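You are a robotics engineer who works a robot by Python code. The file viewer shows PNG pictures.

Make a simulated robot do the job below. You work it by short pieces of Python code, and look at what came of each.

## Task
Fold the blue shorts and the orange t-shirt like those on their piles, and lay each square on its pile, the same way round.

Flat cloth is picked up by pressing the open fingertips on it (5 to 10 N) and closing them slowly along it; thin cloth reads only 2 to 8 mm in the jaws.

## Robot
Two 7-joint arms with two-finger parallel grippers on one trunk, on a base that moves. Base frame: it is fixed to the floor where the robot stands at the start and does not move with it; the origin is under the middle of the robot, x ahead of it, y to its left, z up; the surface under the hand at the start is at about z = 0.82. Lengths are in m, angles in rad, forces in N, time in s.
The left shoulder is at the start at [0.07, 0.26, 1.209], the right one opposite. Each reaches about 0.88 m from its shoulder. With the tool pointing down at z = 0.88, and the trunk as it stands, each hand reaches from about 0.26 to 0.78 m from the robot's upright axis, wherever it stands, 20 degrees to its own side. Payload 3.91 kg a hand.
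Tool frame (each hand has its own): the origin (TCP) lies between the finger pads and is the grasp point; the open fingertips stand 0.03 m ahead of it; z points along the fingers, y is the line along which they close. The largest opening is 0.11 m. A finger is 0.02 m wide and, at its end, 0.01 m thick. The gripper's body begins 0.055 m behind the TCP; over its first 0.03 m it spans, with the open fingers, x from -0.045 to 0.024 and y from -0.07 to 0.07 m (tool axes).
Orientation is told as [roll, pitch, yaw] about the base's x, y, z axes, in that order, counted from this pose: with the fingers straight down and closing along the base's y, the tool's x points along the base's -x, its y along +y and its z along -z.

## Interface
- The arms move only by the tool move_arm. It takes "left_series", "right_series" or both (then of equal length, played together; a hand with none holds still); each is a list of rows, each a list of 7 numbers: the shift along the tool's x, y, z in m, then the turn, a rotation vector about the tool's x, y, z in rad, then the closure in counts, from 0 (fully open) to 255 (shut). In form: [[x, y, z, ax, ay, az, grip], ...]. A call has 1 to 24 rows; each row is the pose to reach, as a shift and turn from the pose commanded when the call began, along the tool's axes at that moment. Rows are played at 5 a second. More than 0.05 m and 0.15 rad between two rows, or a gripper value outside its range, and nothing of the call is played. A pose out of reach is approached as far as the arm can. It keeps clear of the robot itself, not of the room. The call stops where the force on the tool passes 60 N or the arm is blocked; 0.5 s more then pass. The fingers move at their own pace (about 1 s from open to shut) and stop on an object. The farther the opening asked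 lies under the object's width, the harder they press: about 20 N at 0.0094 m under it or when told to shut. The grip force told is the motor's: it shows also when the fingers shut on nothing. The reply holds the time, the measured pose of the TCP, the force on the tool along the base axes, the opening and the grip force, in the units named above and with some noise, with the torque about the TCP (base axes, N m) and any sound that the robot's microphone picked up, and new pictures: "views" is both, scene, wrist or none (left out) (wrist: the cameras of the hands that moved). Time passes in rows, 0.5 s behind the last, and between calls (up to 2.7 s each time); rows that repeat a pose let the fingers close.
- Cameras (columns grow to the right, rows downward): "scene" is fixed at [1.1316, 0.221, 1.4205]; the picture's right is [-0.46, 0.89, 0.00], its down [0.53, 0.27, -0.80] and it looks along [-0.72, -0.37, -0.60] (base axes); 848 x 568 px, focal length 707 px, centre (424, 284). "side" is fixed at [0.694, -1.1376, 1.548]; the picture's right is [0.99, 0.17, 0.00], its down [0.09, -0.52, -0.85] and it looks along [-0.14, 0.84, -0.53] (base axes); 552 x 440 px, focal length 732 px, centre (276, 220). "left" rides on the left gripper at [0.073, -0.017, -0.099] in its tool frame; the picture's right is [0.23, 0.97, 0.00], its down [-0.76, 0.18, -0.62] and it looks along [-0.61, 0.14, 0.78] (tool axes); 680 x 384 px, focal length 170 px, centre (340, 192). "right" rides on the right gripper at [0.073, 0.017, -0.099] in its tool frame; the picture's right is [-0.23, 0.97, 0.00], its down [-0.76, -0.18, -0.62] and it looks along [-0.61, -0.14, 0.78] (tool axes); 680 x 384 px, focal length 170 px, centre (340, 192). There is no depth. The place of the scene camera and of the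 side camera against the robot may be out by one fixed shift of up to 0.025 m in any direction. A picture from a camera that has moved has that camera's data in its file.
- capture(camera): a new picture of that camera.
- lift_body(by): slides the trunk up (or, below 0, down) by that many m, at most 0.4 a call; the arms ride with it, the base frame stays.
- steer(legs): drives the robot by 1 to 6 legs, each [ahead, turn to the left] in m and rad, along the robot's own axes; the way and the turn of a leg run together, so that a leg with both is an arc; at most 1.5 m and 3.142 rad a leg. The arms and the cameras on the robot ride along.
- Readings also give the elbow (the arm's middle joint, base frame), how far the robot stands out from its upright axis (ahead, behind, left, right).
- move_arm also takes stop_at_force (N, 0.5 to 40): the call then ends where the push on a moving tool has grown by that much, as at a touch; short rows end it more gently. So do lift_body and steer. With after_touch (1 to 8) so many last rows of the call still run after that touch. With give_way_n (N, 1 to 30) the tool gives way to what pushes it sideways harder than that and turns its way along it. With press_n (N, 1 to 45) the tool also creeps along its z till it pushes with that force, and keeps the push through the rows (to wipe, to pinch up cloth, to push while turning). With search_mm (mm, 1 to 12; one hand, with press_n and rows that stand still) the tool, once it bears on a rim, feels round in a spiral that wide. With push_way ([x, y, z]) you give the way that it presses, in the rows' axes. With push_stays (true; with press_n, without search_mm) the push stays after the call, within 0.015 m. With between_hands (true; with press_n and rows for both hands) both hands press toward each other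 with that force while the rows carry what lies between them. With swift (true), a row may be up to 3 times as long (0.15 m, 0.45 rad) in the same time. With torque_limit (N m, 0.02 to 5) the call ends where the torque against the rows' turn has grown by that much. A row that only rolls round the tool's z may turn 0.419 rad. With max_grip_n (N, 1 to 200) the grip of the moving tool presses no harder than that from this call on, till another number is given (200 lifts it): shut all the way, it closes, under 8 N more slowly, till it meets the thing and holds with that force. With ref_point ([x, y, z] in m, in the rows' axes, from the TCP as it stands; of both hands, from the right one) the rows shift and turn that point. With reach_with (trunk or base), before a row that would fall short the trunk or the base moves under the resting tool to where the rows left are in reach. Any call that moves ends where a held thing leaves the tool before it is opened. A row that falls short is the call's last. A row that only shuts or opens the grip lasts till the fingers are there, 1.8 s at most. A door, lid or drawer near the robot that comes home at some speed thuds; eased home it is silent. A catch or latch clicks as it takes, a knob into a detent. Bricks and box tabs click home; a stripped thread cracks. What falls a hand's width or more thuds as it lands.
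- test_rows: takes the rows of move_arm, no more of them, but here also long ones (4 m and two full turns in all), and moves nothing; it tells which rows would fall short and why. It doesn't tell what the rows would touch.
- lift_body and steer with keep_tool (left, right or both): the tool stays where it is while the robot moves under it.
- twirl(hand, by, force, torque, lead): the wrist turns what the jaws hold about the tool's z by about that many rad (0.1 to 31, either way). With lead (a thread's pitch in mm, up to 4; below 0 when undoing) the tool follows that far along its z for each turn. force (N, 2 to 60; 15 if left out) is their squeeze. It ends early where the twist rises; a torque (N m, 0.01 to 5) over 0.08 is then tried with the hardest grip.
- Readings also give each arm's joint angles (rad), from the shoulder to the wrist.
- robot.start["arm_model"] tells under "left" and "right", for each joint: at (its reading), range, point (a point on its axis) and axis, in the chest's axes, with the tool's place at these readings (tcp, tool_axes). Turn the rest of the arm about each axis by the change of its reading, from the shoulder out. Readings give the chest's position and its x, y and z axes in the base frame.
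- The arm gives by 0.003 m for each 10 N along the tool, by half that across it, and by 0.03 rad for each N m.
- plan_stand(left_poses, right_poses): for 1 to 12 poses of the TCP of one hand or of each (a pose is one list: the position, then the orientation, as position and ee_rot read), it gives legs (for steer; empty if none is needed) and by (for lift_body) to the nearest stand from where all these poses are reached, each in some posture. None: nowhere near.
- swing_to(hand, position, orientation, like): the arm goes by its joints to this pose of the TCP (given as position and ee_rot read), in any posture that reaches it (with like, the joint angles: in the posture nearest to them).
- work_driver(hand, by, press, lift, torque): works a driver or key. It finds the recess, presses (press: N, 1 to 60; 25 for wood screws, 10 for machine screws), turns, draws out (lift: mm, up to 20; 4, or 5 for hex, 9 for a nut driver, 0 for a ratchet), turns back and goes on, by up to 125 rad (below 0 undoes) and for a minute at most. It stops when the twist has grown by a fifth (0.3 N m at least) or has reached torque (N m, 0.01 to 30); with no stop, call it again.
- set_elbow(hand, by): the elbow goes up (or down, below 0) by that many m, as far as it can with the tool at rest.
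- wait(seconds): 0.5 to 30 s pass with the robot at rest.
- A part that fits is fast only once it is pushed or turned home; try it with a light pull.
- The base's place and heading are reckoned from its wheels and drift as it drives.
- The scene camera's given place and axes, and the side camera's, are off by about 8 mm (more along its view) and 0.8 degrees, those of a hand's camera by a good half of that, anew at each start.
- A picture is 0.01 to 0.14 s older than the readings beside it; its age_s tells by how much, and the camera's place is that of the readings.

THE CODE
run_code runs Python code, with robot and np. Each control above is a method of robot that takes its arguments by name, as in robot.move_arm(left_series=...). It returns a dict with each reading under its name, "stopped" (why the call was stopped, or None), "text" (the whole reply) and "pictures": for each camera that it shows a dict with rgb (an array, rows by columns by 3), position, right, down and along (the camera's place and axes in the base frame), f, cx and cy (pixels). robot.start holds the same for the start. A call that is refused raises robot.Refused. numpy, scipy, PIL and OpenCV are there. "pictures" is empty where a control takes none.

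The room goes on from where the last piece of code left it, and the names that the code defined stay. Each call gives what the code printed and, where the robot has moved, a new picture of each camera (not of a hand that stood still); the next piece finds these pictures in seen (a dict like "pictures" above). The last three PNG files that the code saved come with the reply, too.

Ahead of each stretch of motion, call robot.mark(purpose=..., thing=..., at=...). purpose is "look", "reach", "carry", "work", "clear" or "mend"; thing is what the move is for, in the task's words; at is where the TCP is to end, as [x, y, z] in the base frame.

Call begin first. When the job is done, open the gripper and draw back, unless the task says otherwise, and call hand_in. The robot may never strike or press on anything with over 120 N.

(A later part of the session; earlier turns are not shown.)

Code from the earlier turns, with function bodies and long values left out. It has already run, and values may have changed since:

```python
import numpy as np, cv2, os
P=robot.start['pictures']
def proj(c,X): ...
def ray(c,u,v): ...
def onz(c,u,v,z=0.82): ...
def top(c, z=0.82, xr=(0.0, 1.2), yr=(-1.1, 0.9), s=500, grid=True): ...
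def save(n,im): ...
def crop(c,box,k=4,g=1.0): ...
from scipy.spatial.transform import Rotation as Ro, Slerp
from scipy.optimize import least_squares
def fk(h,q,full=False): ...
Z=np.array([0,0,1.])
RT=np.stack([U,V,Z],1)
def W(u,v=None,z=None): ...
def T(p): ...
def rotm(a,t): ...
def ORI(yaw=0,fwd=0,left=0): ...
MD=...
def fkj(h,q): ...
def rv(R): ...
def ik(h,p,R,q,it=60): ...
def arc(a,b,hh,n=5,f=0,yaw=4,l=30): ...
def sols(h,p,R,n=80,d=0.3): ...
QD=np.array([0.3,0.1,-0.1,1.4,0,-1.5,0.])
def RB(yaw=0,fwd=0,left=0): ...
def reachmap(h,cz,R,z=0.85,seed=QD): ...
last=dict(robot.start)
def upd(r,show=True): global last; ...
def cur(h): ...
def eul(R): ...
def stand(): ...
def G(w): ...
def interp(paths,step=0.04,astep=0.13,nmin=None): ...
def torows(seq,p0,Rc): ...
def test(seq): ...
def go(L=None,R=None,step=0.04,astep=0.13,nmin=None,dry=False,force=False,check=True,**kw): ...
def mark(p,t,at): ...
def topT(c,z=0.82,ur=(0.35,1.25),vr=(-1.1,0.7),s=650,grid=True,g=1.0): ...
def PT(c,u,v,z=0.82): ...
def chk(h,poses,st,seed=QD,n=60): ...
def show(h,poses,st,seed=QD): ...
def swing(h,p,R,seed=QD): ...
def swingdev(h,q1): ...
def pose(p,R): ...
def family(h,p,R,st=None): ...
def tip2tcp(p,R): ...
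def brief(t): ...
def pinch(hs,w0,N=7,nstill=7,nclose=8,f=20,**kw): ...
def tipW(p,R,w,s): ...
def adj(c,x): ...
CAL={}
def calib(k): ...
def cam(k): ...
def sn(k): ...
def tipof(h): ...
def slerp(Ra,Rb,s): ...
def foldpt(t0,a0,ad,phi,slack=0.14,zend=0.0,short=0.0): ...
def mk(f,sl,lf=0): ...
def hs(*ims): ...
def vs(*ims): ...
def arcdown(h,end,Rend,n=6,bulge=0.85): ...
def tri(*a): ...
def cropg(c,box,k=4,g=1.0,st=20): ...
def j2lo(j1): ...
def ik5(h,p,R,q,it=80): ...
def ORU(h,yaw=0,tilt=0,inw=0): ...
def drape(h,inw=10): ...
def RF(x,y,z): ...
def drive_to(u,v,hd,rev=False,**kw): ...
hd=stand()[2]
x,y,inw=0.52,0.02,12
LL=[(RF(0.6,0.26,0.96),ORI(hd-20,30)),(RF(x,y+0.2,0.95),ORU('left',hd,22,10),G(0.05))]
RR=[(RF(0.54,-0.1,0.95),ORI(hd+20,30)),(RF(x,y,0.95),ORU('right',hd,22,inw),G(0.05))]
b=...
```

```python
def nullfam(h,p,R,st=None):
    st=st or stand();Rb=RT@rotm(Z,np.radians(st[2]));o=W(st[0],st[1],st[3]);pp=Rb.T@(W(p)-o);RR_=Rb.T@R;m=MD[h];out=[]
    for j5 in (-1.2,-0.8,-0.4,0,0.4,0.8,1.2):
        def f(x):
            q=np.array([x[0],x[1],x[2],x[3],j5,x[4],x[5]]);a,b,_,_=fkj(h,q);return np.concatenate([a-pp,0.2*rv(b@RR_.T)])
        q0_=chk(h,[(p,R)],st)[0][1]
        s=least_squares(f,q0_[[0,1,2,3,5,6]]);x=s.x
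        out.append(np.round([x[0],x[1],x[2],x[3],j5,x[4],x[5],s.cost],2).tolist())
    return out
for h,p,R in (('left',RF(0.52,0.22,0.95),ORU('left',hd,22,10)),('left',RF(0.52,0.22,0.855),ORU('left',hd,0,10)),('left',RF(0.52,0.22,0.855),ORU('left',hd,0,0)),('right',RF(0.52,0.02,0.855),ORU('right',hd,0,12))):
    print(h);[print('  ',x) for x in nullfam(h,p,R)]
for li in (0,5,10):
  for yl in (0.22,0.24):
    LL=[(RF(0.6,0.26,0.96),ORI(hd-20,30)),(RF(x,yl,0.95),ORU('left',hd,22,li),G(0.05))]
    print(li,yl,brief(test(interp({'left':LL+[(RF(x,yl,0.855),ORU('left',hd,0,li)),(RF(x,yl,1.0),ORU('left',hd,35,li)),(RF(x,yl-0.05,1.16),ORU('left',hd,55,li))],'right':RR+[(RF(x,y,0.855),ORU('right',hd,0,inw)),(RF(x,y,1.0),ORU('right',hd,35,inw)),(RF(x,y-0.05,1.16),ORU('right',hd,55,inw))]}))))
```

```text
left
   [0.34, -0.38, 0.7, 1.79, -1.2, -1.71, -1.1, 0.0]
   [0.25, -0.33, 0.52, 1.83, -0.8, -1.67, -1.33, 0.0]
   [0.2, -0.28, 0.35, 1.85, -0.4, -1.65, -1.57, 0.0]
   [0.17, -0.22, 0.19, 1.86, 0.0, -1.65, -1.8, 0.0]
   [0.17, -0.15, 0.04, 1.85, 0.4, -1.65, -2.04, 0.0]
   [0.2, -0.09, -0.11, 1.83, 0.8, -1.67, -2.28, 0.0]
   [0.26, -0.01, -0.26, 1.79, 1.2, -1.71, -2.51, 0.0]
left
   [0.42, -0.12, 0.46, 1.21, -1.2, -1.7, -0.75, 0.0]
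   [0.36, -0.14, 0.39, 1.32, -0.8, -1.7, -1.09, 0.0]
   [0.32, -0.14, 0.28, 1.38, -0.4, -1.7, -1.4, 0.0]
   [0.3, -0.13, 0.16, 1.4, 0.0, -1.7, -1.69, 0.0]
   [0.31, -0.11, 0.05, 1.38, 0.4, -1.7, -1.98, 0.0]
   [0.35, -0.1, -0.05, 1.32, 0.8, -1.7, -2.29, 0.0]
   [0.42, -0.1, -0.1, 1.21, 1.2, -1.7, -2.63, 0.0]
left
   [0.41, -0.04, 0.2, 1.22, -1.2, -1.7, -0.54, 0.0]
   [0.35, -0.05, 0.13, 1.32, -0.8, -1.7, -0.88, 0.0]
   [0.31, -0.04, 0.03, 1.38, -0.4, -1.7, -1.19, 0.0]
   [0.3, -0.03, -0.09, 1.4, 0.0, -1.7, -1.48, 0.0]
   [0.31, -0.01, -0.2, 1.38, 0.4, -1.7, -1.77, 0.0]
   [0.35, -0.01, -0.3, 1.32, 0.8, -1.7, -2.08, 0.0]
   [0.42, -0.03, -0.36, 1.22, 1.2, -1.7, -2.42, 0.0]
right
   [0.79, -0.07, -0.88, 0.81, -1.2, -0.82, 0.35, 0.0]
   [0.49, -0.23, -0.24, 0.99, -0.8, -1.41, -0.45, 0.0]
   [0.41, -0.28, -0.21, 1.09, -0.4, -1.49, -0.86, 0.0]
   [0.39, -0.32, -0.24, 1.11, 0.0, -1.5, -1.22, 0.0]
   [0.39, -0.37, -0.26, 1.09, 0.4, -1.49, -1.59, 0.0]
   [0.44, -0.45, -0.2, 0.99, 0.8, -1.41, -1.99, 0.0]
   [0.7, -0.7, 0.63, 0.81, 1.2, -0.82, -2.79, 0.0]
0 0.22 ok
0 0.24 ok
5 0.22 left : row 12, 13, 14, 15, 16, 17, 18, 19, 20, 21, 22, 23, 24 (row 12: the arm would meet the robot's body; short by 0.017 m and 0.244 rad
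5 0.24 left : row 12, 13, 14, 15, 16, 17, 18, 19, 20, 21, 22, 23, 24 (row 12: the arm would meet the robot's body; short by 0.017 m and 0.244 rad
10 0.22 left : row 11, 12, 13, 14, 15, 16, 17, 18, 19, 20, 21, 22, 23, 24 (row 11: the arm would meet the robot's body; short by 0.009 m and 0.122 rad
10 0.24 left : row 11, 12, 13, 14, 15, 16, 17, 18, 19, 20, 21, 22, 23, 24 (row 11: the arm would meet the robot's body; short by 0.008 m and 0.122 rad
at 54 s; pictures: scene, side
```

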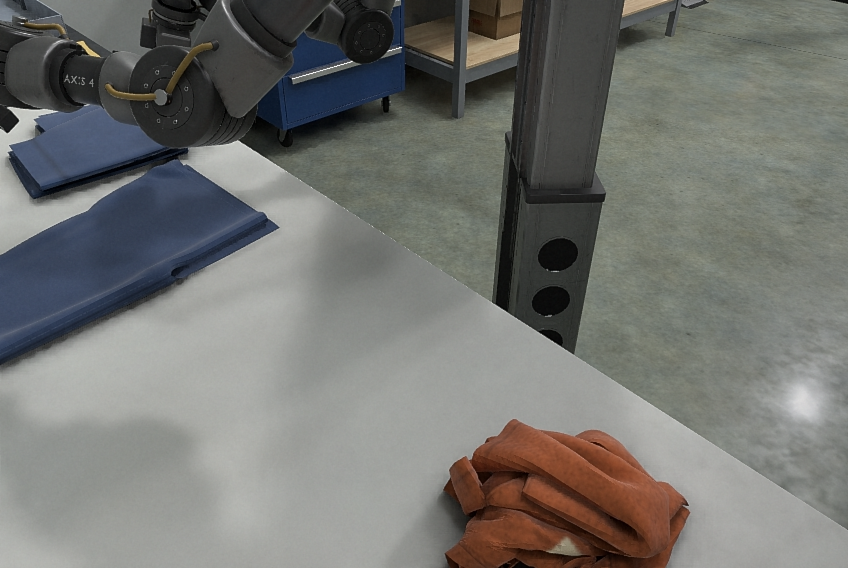

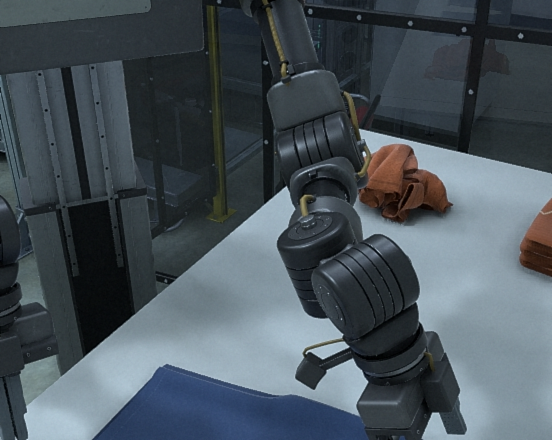

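```python
LL=[(RF(0.6,0.26,0.96),ORI(hd-20,30)),(RF(x,0.22,0.95),ORU('left',hd,22,0),G(0.05))]
mark('reach','blue shorts',[0.727,-0.235,0.86])
r=go(L=LL,R=RR,step=0.045,astep=0.14)
if r and not r['stopped']: r=drive_to(0.205,-0.45,0)
```

```text
t=58.4 stop=None
 left uvz=[ 0.792 -0.233  0.95 ] w=0.0498 gf=0.0 F=[-0.2  0.2 -0.1] q=[ 0.22 -0.13  0.23  1.82 -0.97 -1.68 -0.84] el=[ 0.53 -0.02  1.03]
 right uvz=[ 0.662 -0.384  0.949] w=0.0504 gf=0.1 F=[0.  0.  0.1] q=[ 0.34 -0.14 -0.47  1.57 -0.61 -1.49 -0.49] el=[ 0.29 -0.35  1.05]
  left joints allow a turn about the tool's z of: [0.698, -5.236]
  right joints allow a turn about the tool's z of: [0.0, -4.712]
[[0.0, -0.988], [0.391, 0.0], [0.0, 1.696]]
t=68.5 stop=None
 left uvz=[ 0.722 -0.258  0.95 ] w=0.0498 gf=0.1 F=[-0.4  0.1  0. ] q=[ 0.22 -0.13  0.23  1.82 -0.97 -1.67 -0.84] el=[ 0.38 -0.24  1.03]
 right uvz=[ 0.708 -0.458  0.949] w=0.0504 gf=0.0 F=[ 0.2 -0.6 -0.1] q=[ 0.41 -0.12 -0.46  1.52 -0.98 -1.45 -0.13] el=[ 0.42 -0.66  1.06]
[ 0.187 -0.44  -4.28   1.389]
at 68 s; pictures: scene, right, left, side
```

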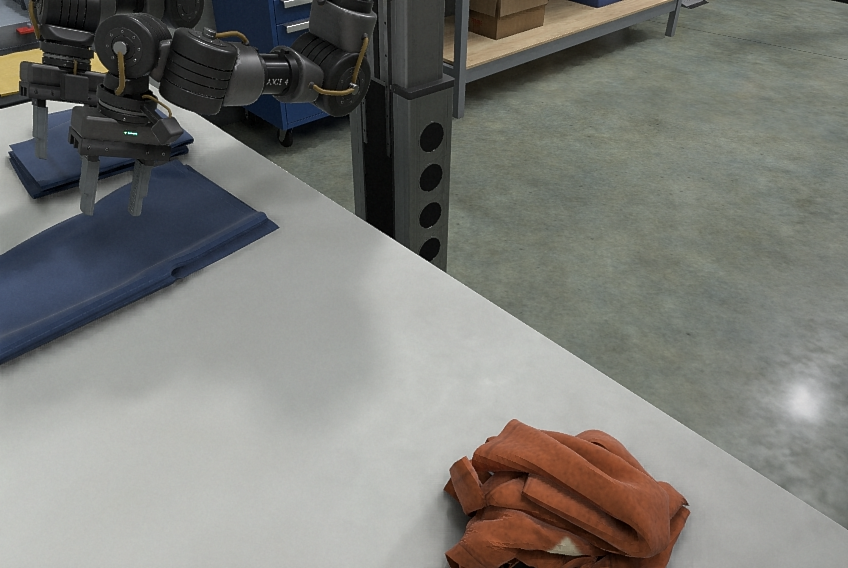

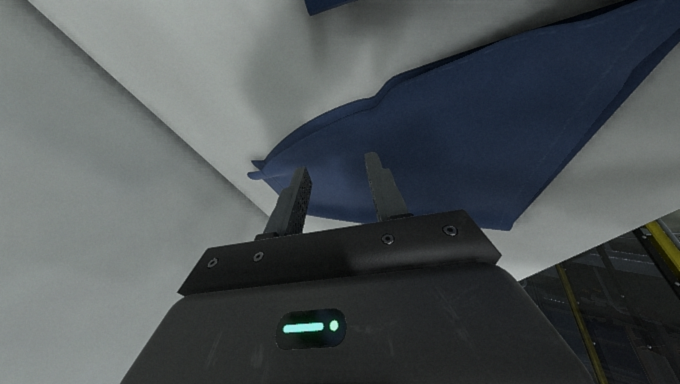

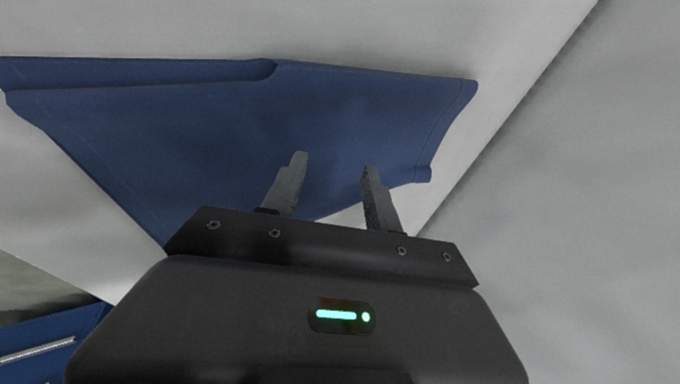

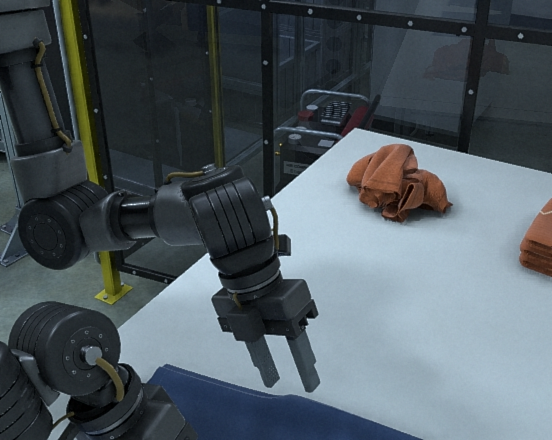

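```python
save('a.png',hs(topT(seen['left'],z=0.828,ur=(0.38,1.08),vr=(-0.6,-0.1),s=850,g=1.6),topT(seen['right'],z=0.828,ur=(0.38,1.08),vr=(-0.6,-0.1),s=850,g=1.8),topT(sn('scene'),z=0.828,ur=(0.38,1.08),vr=(-0.6,-0.1),s=850,g=1.5)))
def tipspx(c,h):
    return [np.round(proj(c,tipW(*cur(h),last[h+'_gripper_width'],s))[0],1).tolist() for s in (1,-1)]
for k in ('scene','side'):
    for h in ('left','right'): print(k,h,tipspx(sn(k),h))
save('b.png',hs(cropg(seen['scene'],(20,130,170,230),5,1.5,10),cropg(seen['side'],(240,340,340,410),5,1.5,10)))
```

```text
scene left [[97.7, 212.1], [143.7, 212.6]]
scene right [[94.3, 160.7], [51.2, 158.5]]
side left [[305.2, 381.4], [265.8, 376.7]]
side right [[158.9, 488.9], [200.7, 500.5]]
at 68 s; pictures: a.png, b.png
```

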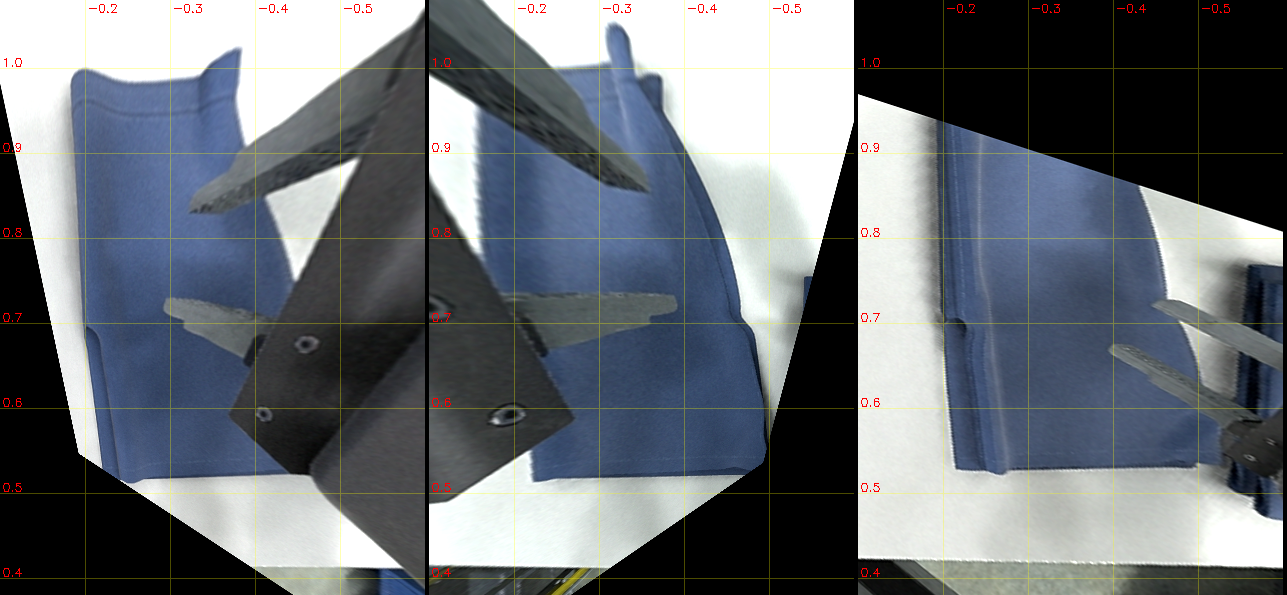

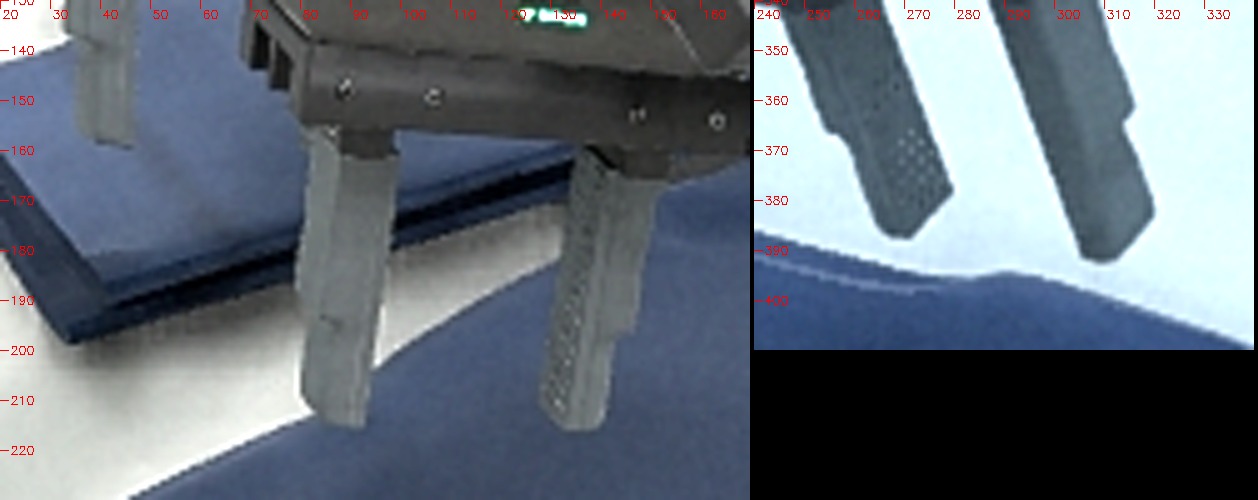

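```python
DR=dict(R=np.eye(3),t=np.zeros(3),a=0.)
raw=dict(last)
def fixall():
    global last
    last=dict(raw)
    for h in ('left','right'):
        for k in ('_position','_elbow'): last[h+k]=(DR['R']@np.array(raw[h+k])+DR['t']).tolist()
        last[h+'_ee_rot']=Ro.from_matrix(DR['R']@Ro.from_euler('xyz',raw[h+'_ee_rot']).as_matrix()).as_euler('xyz').tolist()
    x,y,a=raw['robot x, y, heading'];p=DR['R']@np.array([x,y,0])+DR['t'];last['robot x, y, heading']=[p[0],p[1],a+DR['a']]
def upd(r,show=True):
    for k,v in r.items():
        if k!='pictures': raw[k]=v
    fixall()
    if show:
        s='t=%.1f stop=%s'%(r.get('t',-1),r.get('stopped'))
        for h in ('left','right'):
            s+='\n %s uvz=%s w=%.4f gf=%.1f F=%s q=%s el=%s'%(h,np.round(T(last[h+'_position']),3),last[h+'_gripper_width'],last[h+'_grip_force'],np.round(np.array(last[h+'_wrist_force'])@RT,1),np.round(last[h+'_joint angles'],2),np.round(T(last[h+'_elbow']),2))
        for k in r:
            if k not in robot.start and 'joints allow' not in k: s+='\n  %s: %s'%(k,r[k])
        print(s)
    return r
def fixcam(k,c):
    if k in CAL: return adj(c,CAL[k])
    c=dict(c);c['position']=DR['R']@np.array(c['position'])+DR['t']
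    for a in ('right','down','along'): c[a]=DR['R']@np.array(c[a])
    return c
def cam(k): return fixcam(k,robot.capture(camera=k)['pictures'][k])
def sn(k): return fixcam(k,seen[k])
def adddrift(dx,dy,da,piv):
    Rd=rotm(Z,da);piv=np.array([piv[0],piv[1],0]);t=piv-Rd@piv+np.array([dx,dy,0])
    DR['t']=Rd@DR['t']+t;DR['R']=Rd@DR['R'];DR['a']+=da;fixall()
def fitdrift(ob=(),hob=(),sa=0.01):
    "ob: (fixed cam, hand, side, px); hob: (hand cam picture, px, true uvz)"
    piv=np.array([*last['robot x, y, heading'][:2],0])
    def f(x):
        Rd=rotm(Z,x[2]);t=piv-Rd@piv+np.array([x[0],x[1],0]);o=[]
        for k,h,s,px in ob: o+=list((proj(adj(P[k],CAL[k]),Rd@tipW(*cur(h),last[h+'_gripper_width'],s)+t)[0]-px)/1.5)
        for c,px,X in hob: o+=list((Rd@onz(c,*px,X[2])+t-W(X))[:2]/0.004)
        return np.array(o+[x[0]/0.05,x[1]/0.05,x[2]/sa])
    s=least_squares(f,np.zeros(3));print('drift',np.round(T([s.x[0],s.x[1],0])[:2],4),np.degrees(s.x[2]).round(2),np.round(s.fun,1));adddrift(*s.x,piv)
def swing(h,p,R,seed=QD,q=None):
    if q is None: er,q,el=chk(h,[(p,R)],stand(),seed)[0]
    try: return upd(robot.swing_to(hand=h,position=(DR['R'].T@(W(p)-DR['t'])).tolist(),orientation=eul(DR['R'].T@R),like=[float(x) for x in q]))
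    except robot.Refused as e: print('refused',e)
def mark(p,t,at): robot.mark(purpose=p,thing=t,at=[float(x) for x in DR['R'].T@(W(at)-DR['t'])])
fitdrift([('scene','left',1,(87,212)),('scene','left',-1,(134.5,213)),('scene','right',-1,(41,157)),('side','left',1,(312,386)),('side','left',-1,(272,382))])
save('a.png',hs(topT(sn('left'),z=0.826,ur=(0.38,1.08),vr=(-0.6,-0.1),s=850,g=1.6),topT(sn('right'),z=0.826,ur=(0.38,1.08),vr=(-0.6,-0.1),s=850,g=1.8)))
```

```text
drift [ 0.0111 -0.0058] 0.04 [ 0.4  1.1 -0.2  0.7  0.7  1.8 -0.4  1.1 -0.4  0.5  0.2 -0.2  0.1]
at 68 s; pictures: a.png
```

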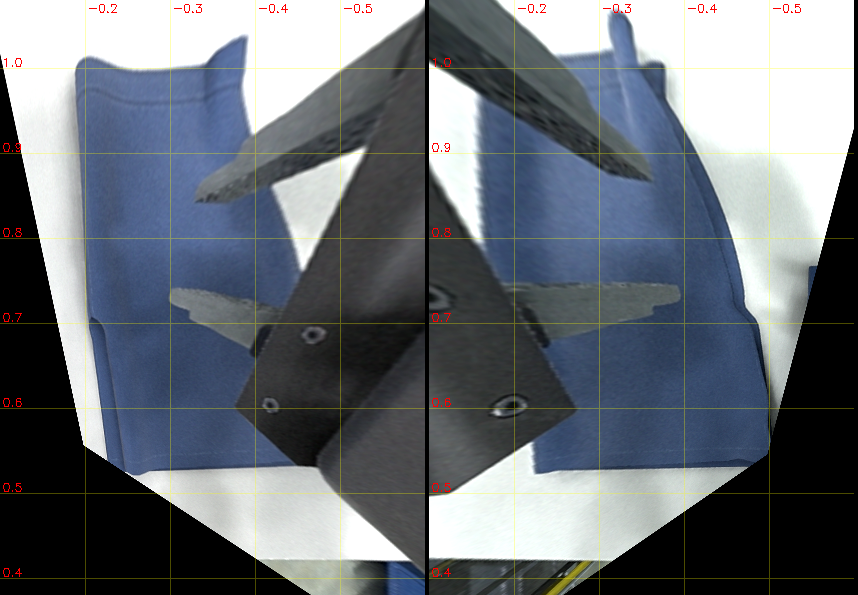

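```python
Ra=ORU('left',0,0,0);Rb_=ORU('right',0,0,10)
pl=tip2tcp([0.729,-0.238,0.848],Ra);pr=tip2tcp([0.730,-0.435,0.846],Rb_)
mark('reach','blue shorts',pl)
r=go(L=[(pl+[0,0,0.02],Ra,G(0.056)),(pl,)],R=[(pr+[0,0,0.02],Rb_,G(0.056)),(pr,)],step=0.03,astep=0.1)
if r and not r['stopped']:
    mark('work','blue shorts',pl-[0,0,0.02])
    r=pinch(['left','right'],0.056,N=8,nstill=8,nclose=6,f=None)
```

```text
t=70.2 stop=None
 left uvz=[ 0.729 -0.238  0.878] w=0.0549 gf=0.2 F=[-0.2  0.2  0.3] q=[ 0.35 -0.09  0.29  1.42 -0.87 -1.81 -0.89] el=[ 0.44 -0.23  1.04]
 right uvz=[ 0.73  -0.44   0.876] w=0.0543 gf=0.0 F=[ 0.3 -0.5  0.5] q=[ 0.67 -0.24 -0.4   0.79 -1.03 -1.3  -0.17] el=[ 0.5  -0.63  1.12]
t=75.5 stop=None
 left uvz=[ 0.73  -0.239  0.855] w=0.0039 gf=20.1 F=[ 0.9 -1.   8.2] q=[ 0.34 -0.04  0.21  1.34 -0.85 -1.71 -0.84] el=[ 0.44 -0.21  1.04]
 right uvz=[ 0.73  -0.436  0.855] w=0.0087 gf=16.0 F=[0.6 0.1 7.8] q=[ 0.68 -0.23 -0.48  0.71 -0.92 -1.2  -0.24] el=[ 0.51 -0.63  1.12]
  left_mean force: [-0.02, -0.11, 5.06]
  right_mean force: [0.05, -0.47, 5.29]
at 76 s; pictures: scene, right, left, side
```

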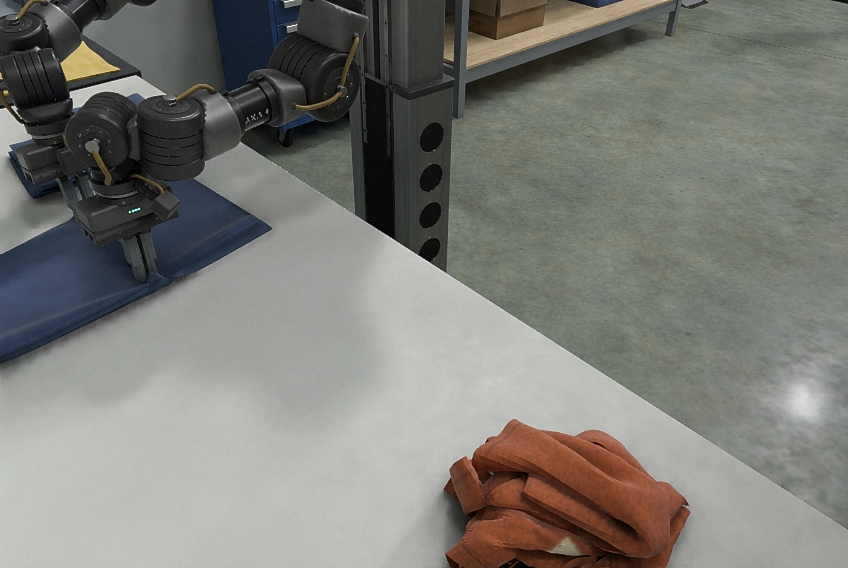

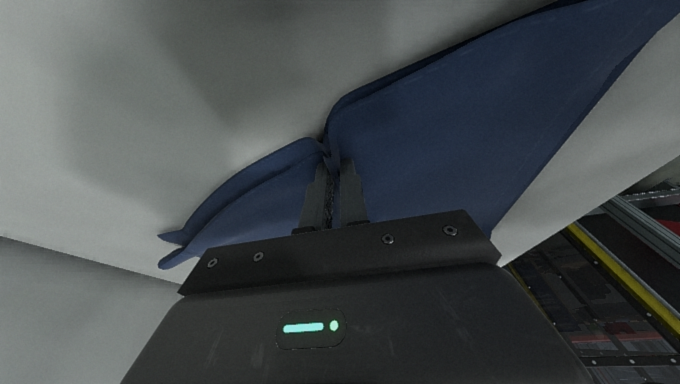

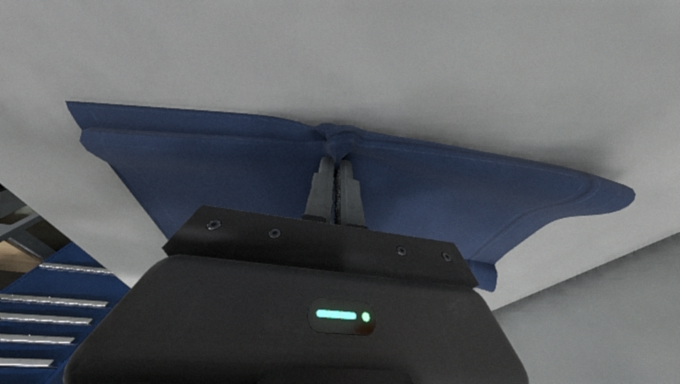

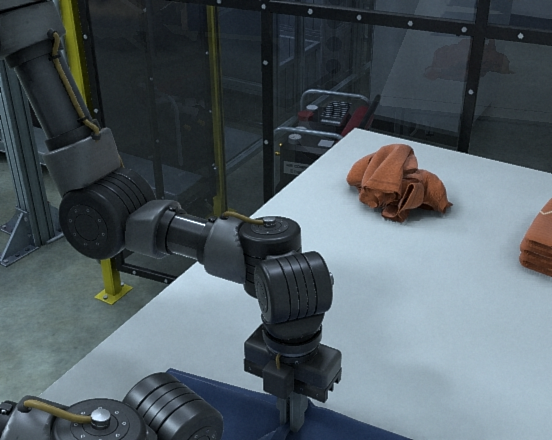

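```python
tl,tr=tipof('left'),tipof('right')
def both(dl,yaw,tilt,li=0,ri=10):
    Ra=ORU('left',yaw,tilt,li);Rb_=ORU('right',yaw,tilt,ri)
    c=(tl+tr)/2+np.array(dl);d=rotm(Z,np.radians(yaw))@((tl-tr)/2)
    return (tip2tcp(c+d,Ra),Ra),(tip2tcp(c-d,Rb_),Rb_)
w=[both([0,0,0.03],0,5),both([0,0,0.10],0,22)]
mark('carry','blue shorts',w[-1][0][0])
r=go(L=[x[0] for x in w],R=[x[1] for x in w],step=0.022)
```

```text
t=77.3 stop=None
 left uvz=[ 0.718 -0.238  0.948] w=0.0039 gf=19.7 F=[-0.4 -0.1 -1. ] q=[ 0.18 -0.14  0.29  1.88 -0.94 -1.69 -0.87] el=[ 0.38 -0.24  1.02]
 right uvz=[ 0.719 -0.435  0.949] w=0.0084 gf=15.3 F=[ 0.2  0.5 -0.9] q=[ 0.5  -0.13 -0.59  1.43 -1.04 -1.42  0.  ] el=[ 0.45 -0.66  1.07]
at 77 s; pictures: scene, right, left, side
```

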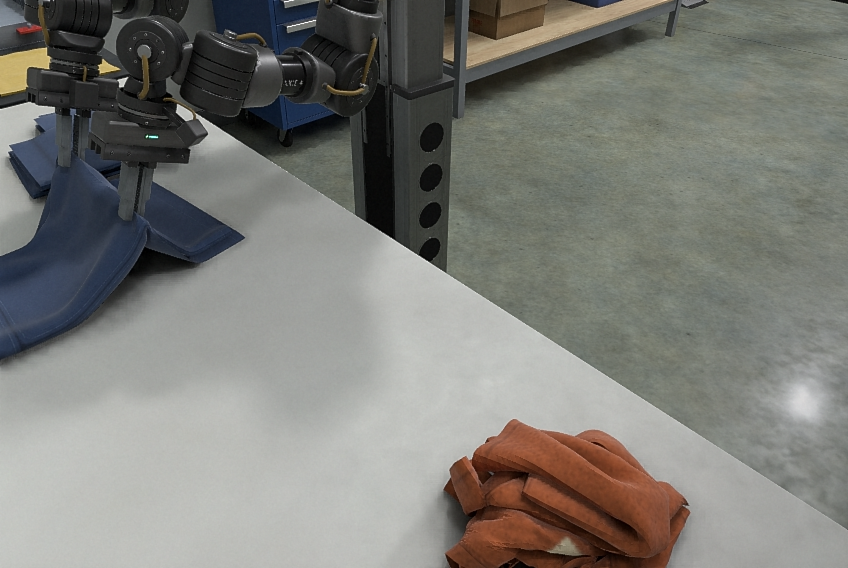

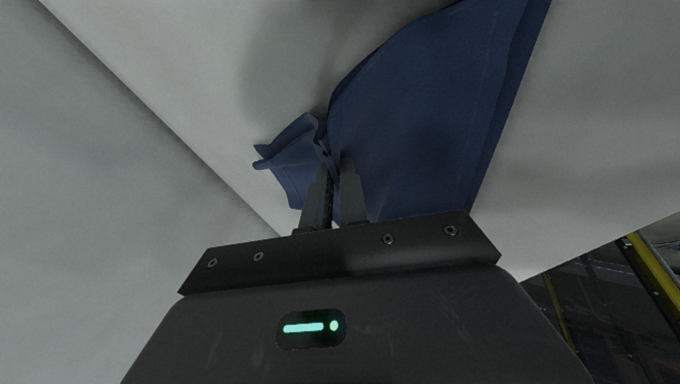

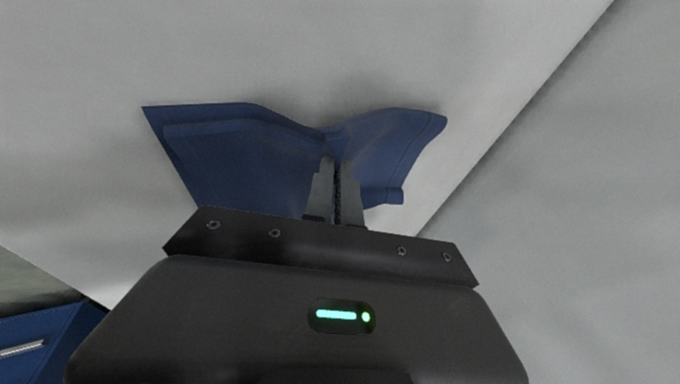

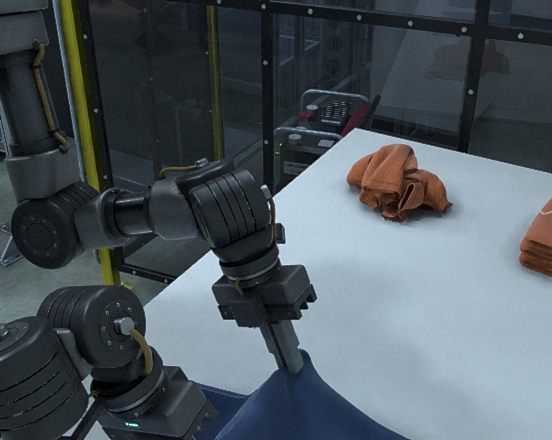

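```python
w=[both([0,0,0.2],0,40),both([0.0,-0.02,0.315],-1,52,5,10)]
mark('carry','blue shorts',w[-1][0][0])
r=go(L=[x[0] for x in w],R=[x[1] for x in w],step=0.03)
cfin=np.array([0.495,-0.684,0.862]);c0=(tl+tr)/2
def at(du,dz,tilt,li=15,ri=0): return both(cfin-c0+np.array([du*np.cos(np.radians(-4)),du*np.sin(np.radians(-4)),dz]),-4,tilt,li,ri)
wl=[at(0.30,0.28,52),at(0.22,0.215,52),at(0.1,0.12,54),at(0,0,56)]
B_=(0.03,-0.42,-18,1.39)
for i,h in enumerate(('left','right')): show(h,[w[-1][i]]+[x[i] for x in wl],B_)
```

```text
t=80.8 stop=None
 left uvz=[ 0.708 -0.255  1.157] w=0.0039 gf=20.2 F=[-0.1 -0.3 -1.3] q=[ 0.17 -0.1   0.01  2.45 -0.15 -1.71 -1.47] el=[ 0.38 -0.24  1.02]
 right uvz=[ 0.706 -0.455  1.159] w=0.0081 gf=14.5 F=[ 0.1  0.3 -1.4] q=[ 0.54 -0.04 -0.74  2.1  -0.62 -1.74 -0.31] el=[ 0.46 -0.69  1.08]
  left [ 0.71 -0.26  1.16] err 0.000 [ 0.37  0.08  0.15  2.1   0.13 -1.57 -1.61] el [ 0.35 -0.21  1.05]
  left [ 0.78 -0.6   1.16] err 0.000 [ 0.86 -0.03 -0.58  1.29  0.02 -1.2  -0.86] el [ 0.46 -0.31  1.16]
  left [ 0.7  -0.59  1.09] err 0.000 [ 0.74  0.11 -0.88  1.52  0.13 -1.26 -0.67] el [ 0.44 -0.26  1.12]
  left [ 0.58 -0.59  1.  ] err 0.000 [ 0.89  0.23 -1.7   1.66  0.52 -1.35 -0.26] el [ 0.47 -0.23  1.15]
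  left [ 0.48 -0.58  0.88] err 0.000 [ 0.93  0.   -2.33  1.46  0.7  -1.43  0.2 ] el [ 0.45 -0.3   1.15]
  right [ 0.71 -0.45  1.16] err 0.000 [ 0.79 -0.32 -0.73  1.28 -0.07 -1.19 -0.99] el [ 0.31 -0.64  1.16]
  right [ 0.76 -0.8   1.16] err 0.000 [ 0.89 -0.09 -0.08  1.11 -0.22 -1.09 -1.45] el [ 0.32 -0.75  1.18]
  right [ 0.68 -0.79  1.1 ] err 0.000 [ 0.6  -0.06 -0.07  1.45 -0.28 -1.14 -1.42] el [ 0.25 -0.74  1.1 ]
  right [ 0.56 -0.78  1.  ] err 0.000 [ 0.21 -0.01 -0.04  1.75 -0.3  -1.   -1.44] el [ 0.12 -0.72  1.03]
  right [ 0.46 -0.78  0.88] err 0.000 [-0.1   0.    0.01  1.69 -0.26 -0.61 -1.56] el [ 0.01 -0.69  1.01]
at 81 s; pictures: scene, right, left, side
```

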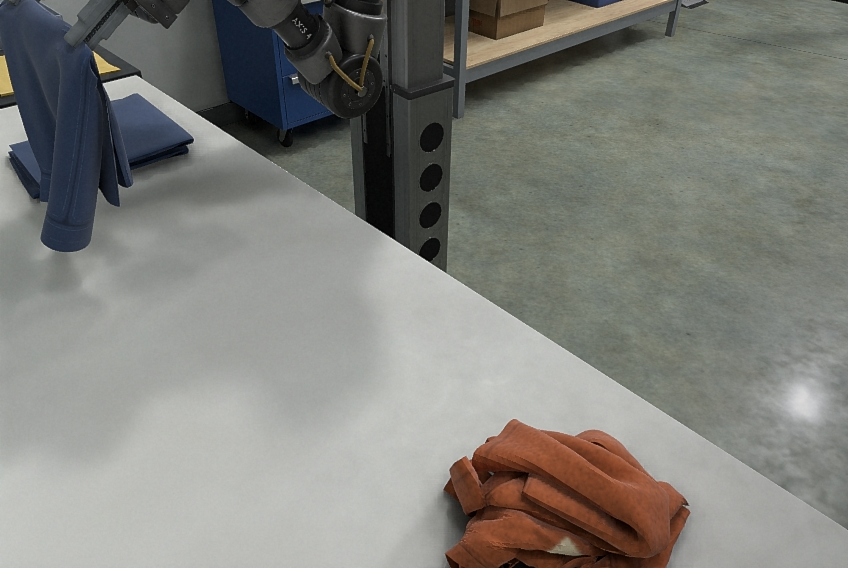

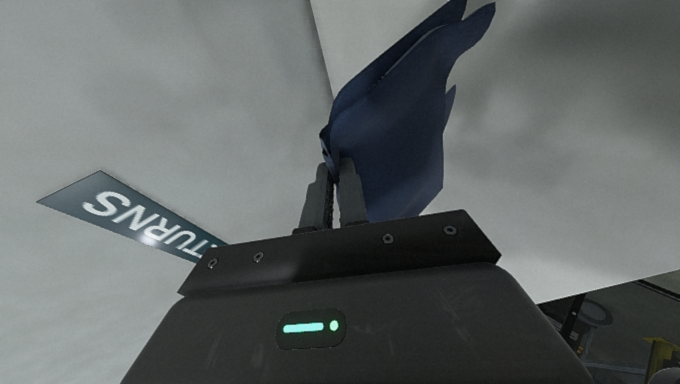

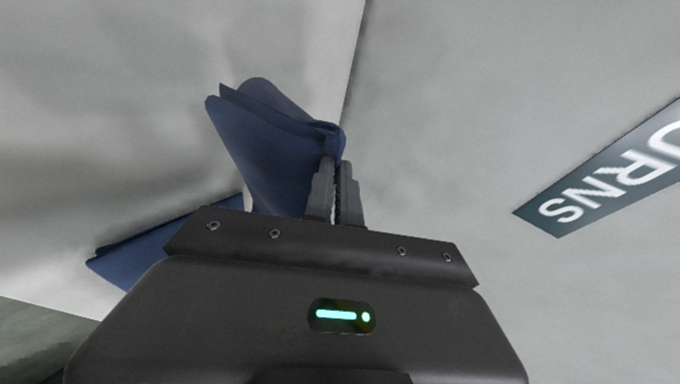

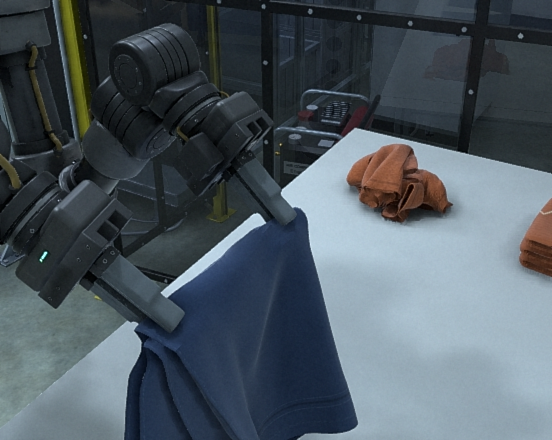

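```python
r=upd(robot.steer(legs=[[-0.17,np.radians(-14)]],keep_tool='both'));print(np.round(stand(),3))
for li,ri in ((15,0),(20,-5),(10,0),(25,0)):
    wl=[at(0.30,0.28,52,li,ri),at(0.22,0.215,52,li,ri),at(0.1,0.12,54,li,ri),at(0,0,56,li,ri)]
    b=brief(test(interp({'left':[x[0] for x in wl],'right':[x[1] for x in wl]})));print(li,ri,b)
    if b=='ok': break
if b=='ok':
    mark('carry','blue shorts',wl[-1][0][0])
    r=go(L=[wl[0][0]],R=[wl[0][1]],step=0.03)
```

```text
t=88.4 stop=None
 left uvz=[ 0.706 -0.248  1.158] w=0.0039 gf=19.9 F=[-0.6 -0.5 -1.3] q=[ 0.38  0.04  0.23  2.1  -0.08 -1.57 -1.5 ] el=[ 0.34 -0.22  1.05]
 right uvz=[ 0.705 -0.448  1.159] w=0.0081 gf=14.1 F=[ 0.3 -0.1 -1.6] q=[ 0.96 -0.2  -0.89  1.27 -0.51 -1.12 -0.35] el=[ 0.35 -0.68  1.2 ]
[  0.029  -0.415 -17.591   1.389]
15 0 ok
t=92.2 stop=None
 left uvz=[ 0.779 -0.601  1.159] w=0.0039 gf=20.1 F=[-0.3 -0.5 -1.4] q=[ 0.86 -0.05 -0.59  1.27  0.06 -1.2  -0.91] el=[ 0.45 -0.32  1.16]
 right uvz=[ 0.765 -0.8    1.161] w=0.0081 gf=14.1 F=[-0.1  0.4 -1.2] q=[ 1.07  0.22 -0.63  1.07 -0.67 -0.85 -0.52] el=[ 0.33 -0.85  1.23]
at 92 s; pictures: scene, right, left, side
```

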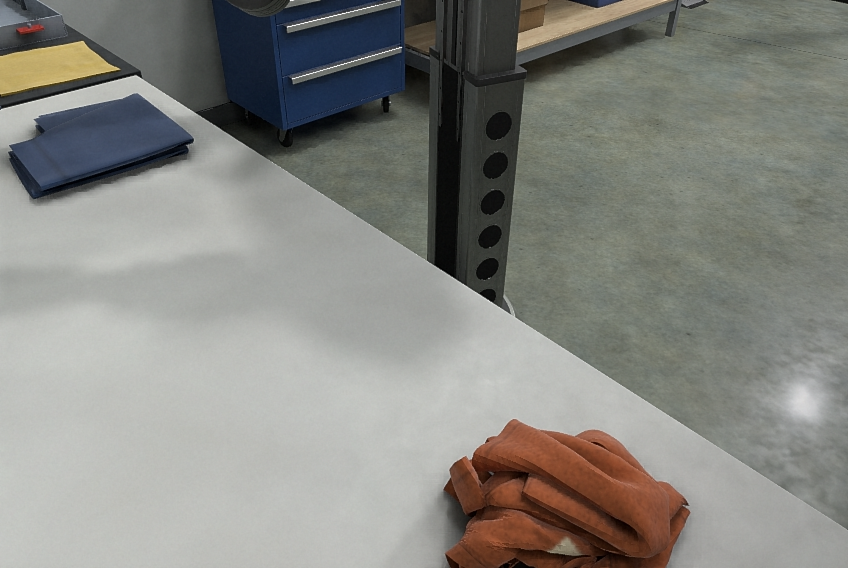

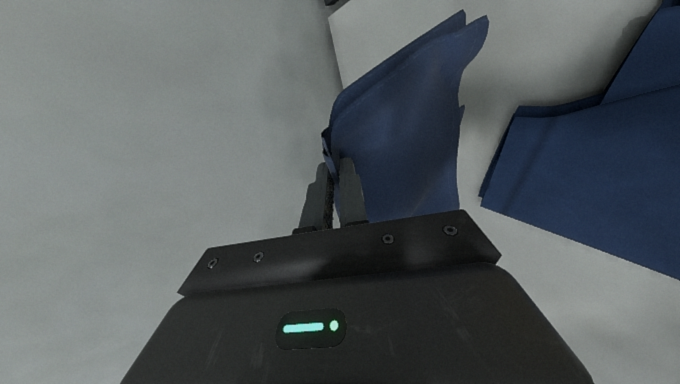

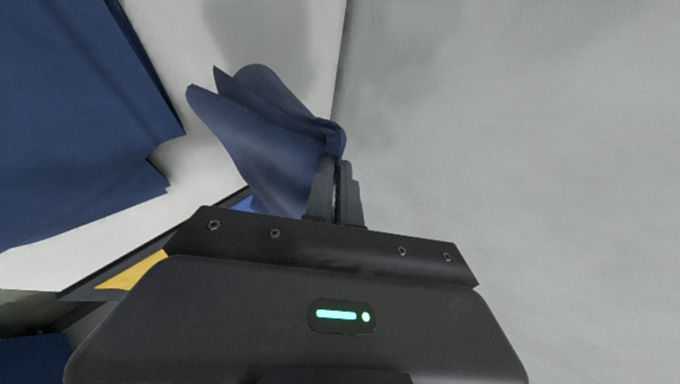

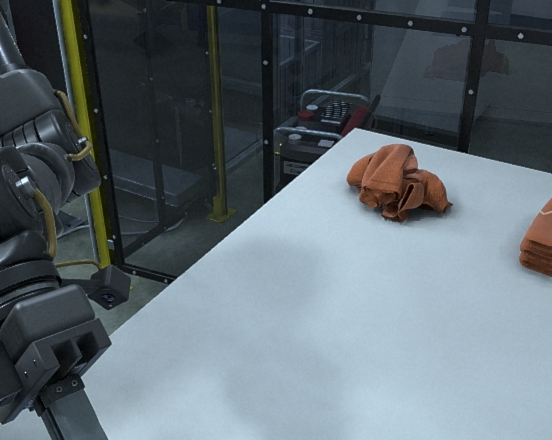

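```python
A,B=sn('left'),sn('right')
print('waistL',PT(B,481,206,0.843),'waistR',PT(B,517,107,0.843),PT(A,185,134,0.843),'hem',PT(A,170,186,0.838))
save('a.png',hs(topT(A,z=0.843,ur=(0.45,0.95),vr=(-0.95,-0.45),s=1000,g=1.6),topT(B,z=0.843,ur=(0.45,0.95),vr=(-0.95,-0.45),s=1000,g=1.8)))
```

```text
waistL [ 0.759 -0.547  0.843] waistR [ 0.748 -0.754  0.843] [ 0.743 -0.742  0.843] hem [ 0.667 -0.84   0.838]
at 92 s; pictures: a.png
```

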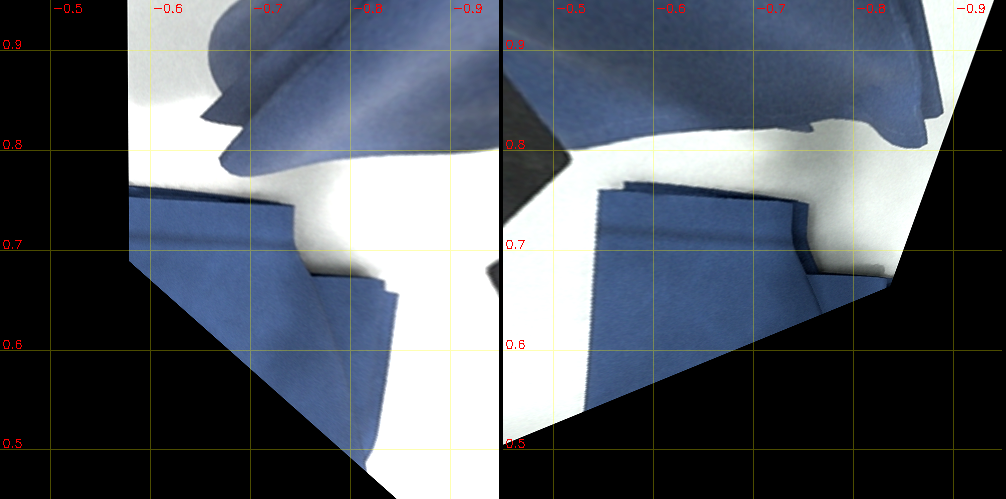

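```python
cfin=np.array([0.501,-0.675,0.864])
wl=[at(0.265,0.235,52),at(0.205,0.165,52),at(0.10,0.09,54),at(0.035,0.03,56)]
mark('carry','blue shorts',at(0,0,56)[0][0])
r=go(L=[x[0] for x in wl],R=[x[1] for x in wl],step=0.025)
```

```text
t=97.2 stop=None
 left uvz=[ 0.518 -0.573  0.911] w=0.0039 gf=20.0 F=[ 0.3 -0.3 -0.5] q=[ 0.52  0.1  -1.62  1.46  1.11 -1.03 -0.9 ] el=[ 0.36 -0.24  1.06]
 right uvz=[ 0.505 -0.77   0.912] w=0.0078 gf=14.1 F=[ 0.1 -0.2 -0.5] q=[ 0.34  0.6  -1.02  1.71  0.24 -0.72 -0.8 ] el=[ 0.08 -0.9   1.08]
at 97 s; pictures: scene, right, left, side
```

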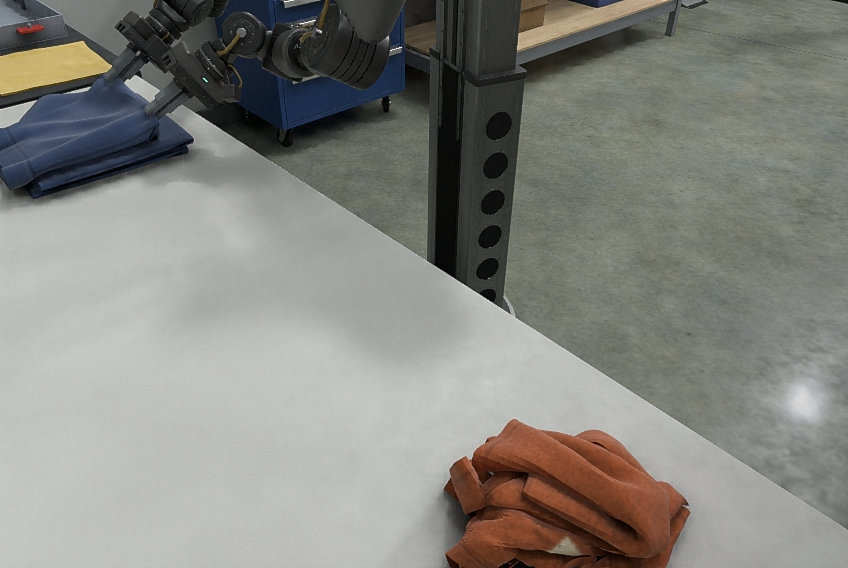

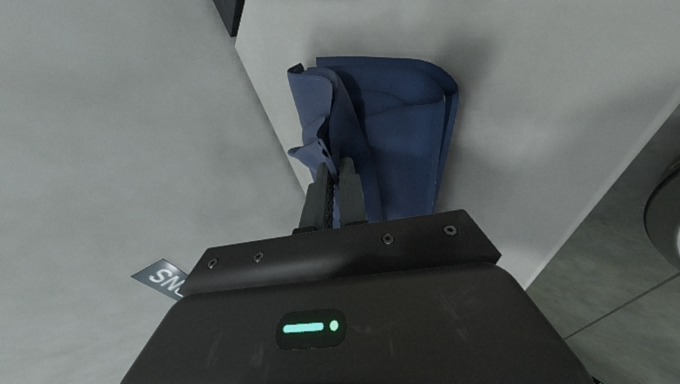

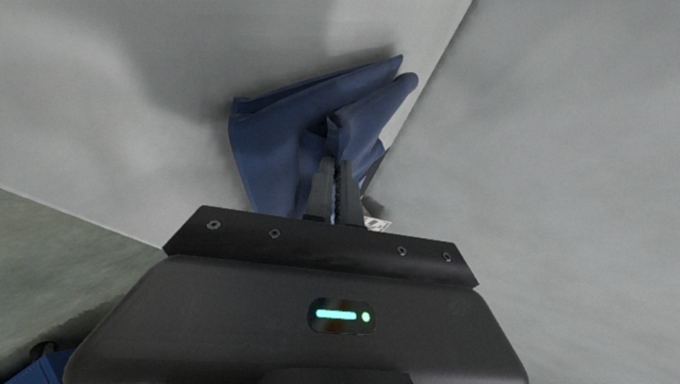

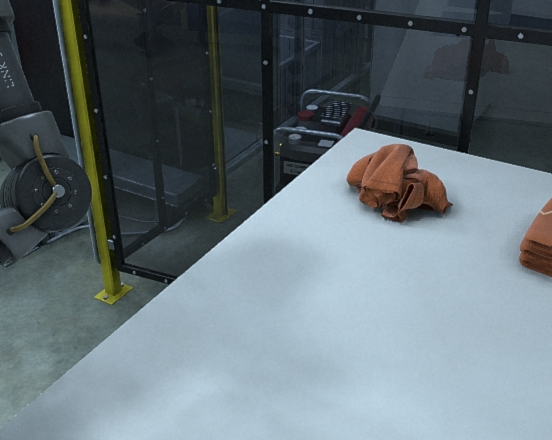

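```python
save('a.png',cropg(seen['scene'],(0,50,220,210),6,1.8))
save('b.png',hs(cropg(seen['right'],(270,40,480,230),3,2.0),cropg(seen['left'],(215,40,430,230),3,2.0)))
for h in ('left','right'): print(tipof(h),tipspx(sn('scene'),h))
A,B=sn('left'),sn('right')
print(PT(A,230,116,0.843),PT(B,458,92,0.84))
```

```text
[ 0.54167827 -0.58251867  0.89484165] [[146.2, 113.2], [152.0, 118.2]]
[ 0.52949392 -0.77127181  0.89541425] [[113.0, 86.7], [105.8, 80.5]]
[ 0.491 -0.54   0.843] [ 0.468 -0.811  0.84 ]
at 97 s; pictures: a.png, b.png
```

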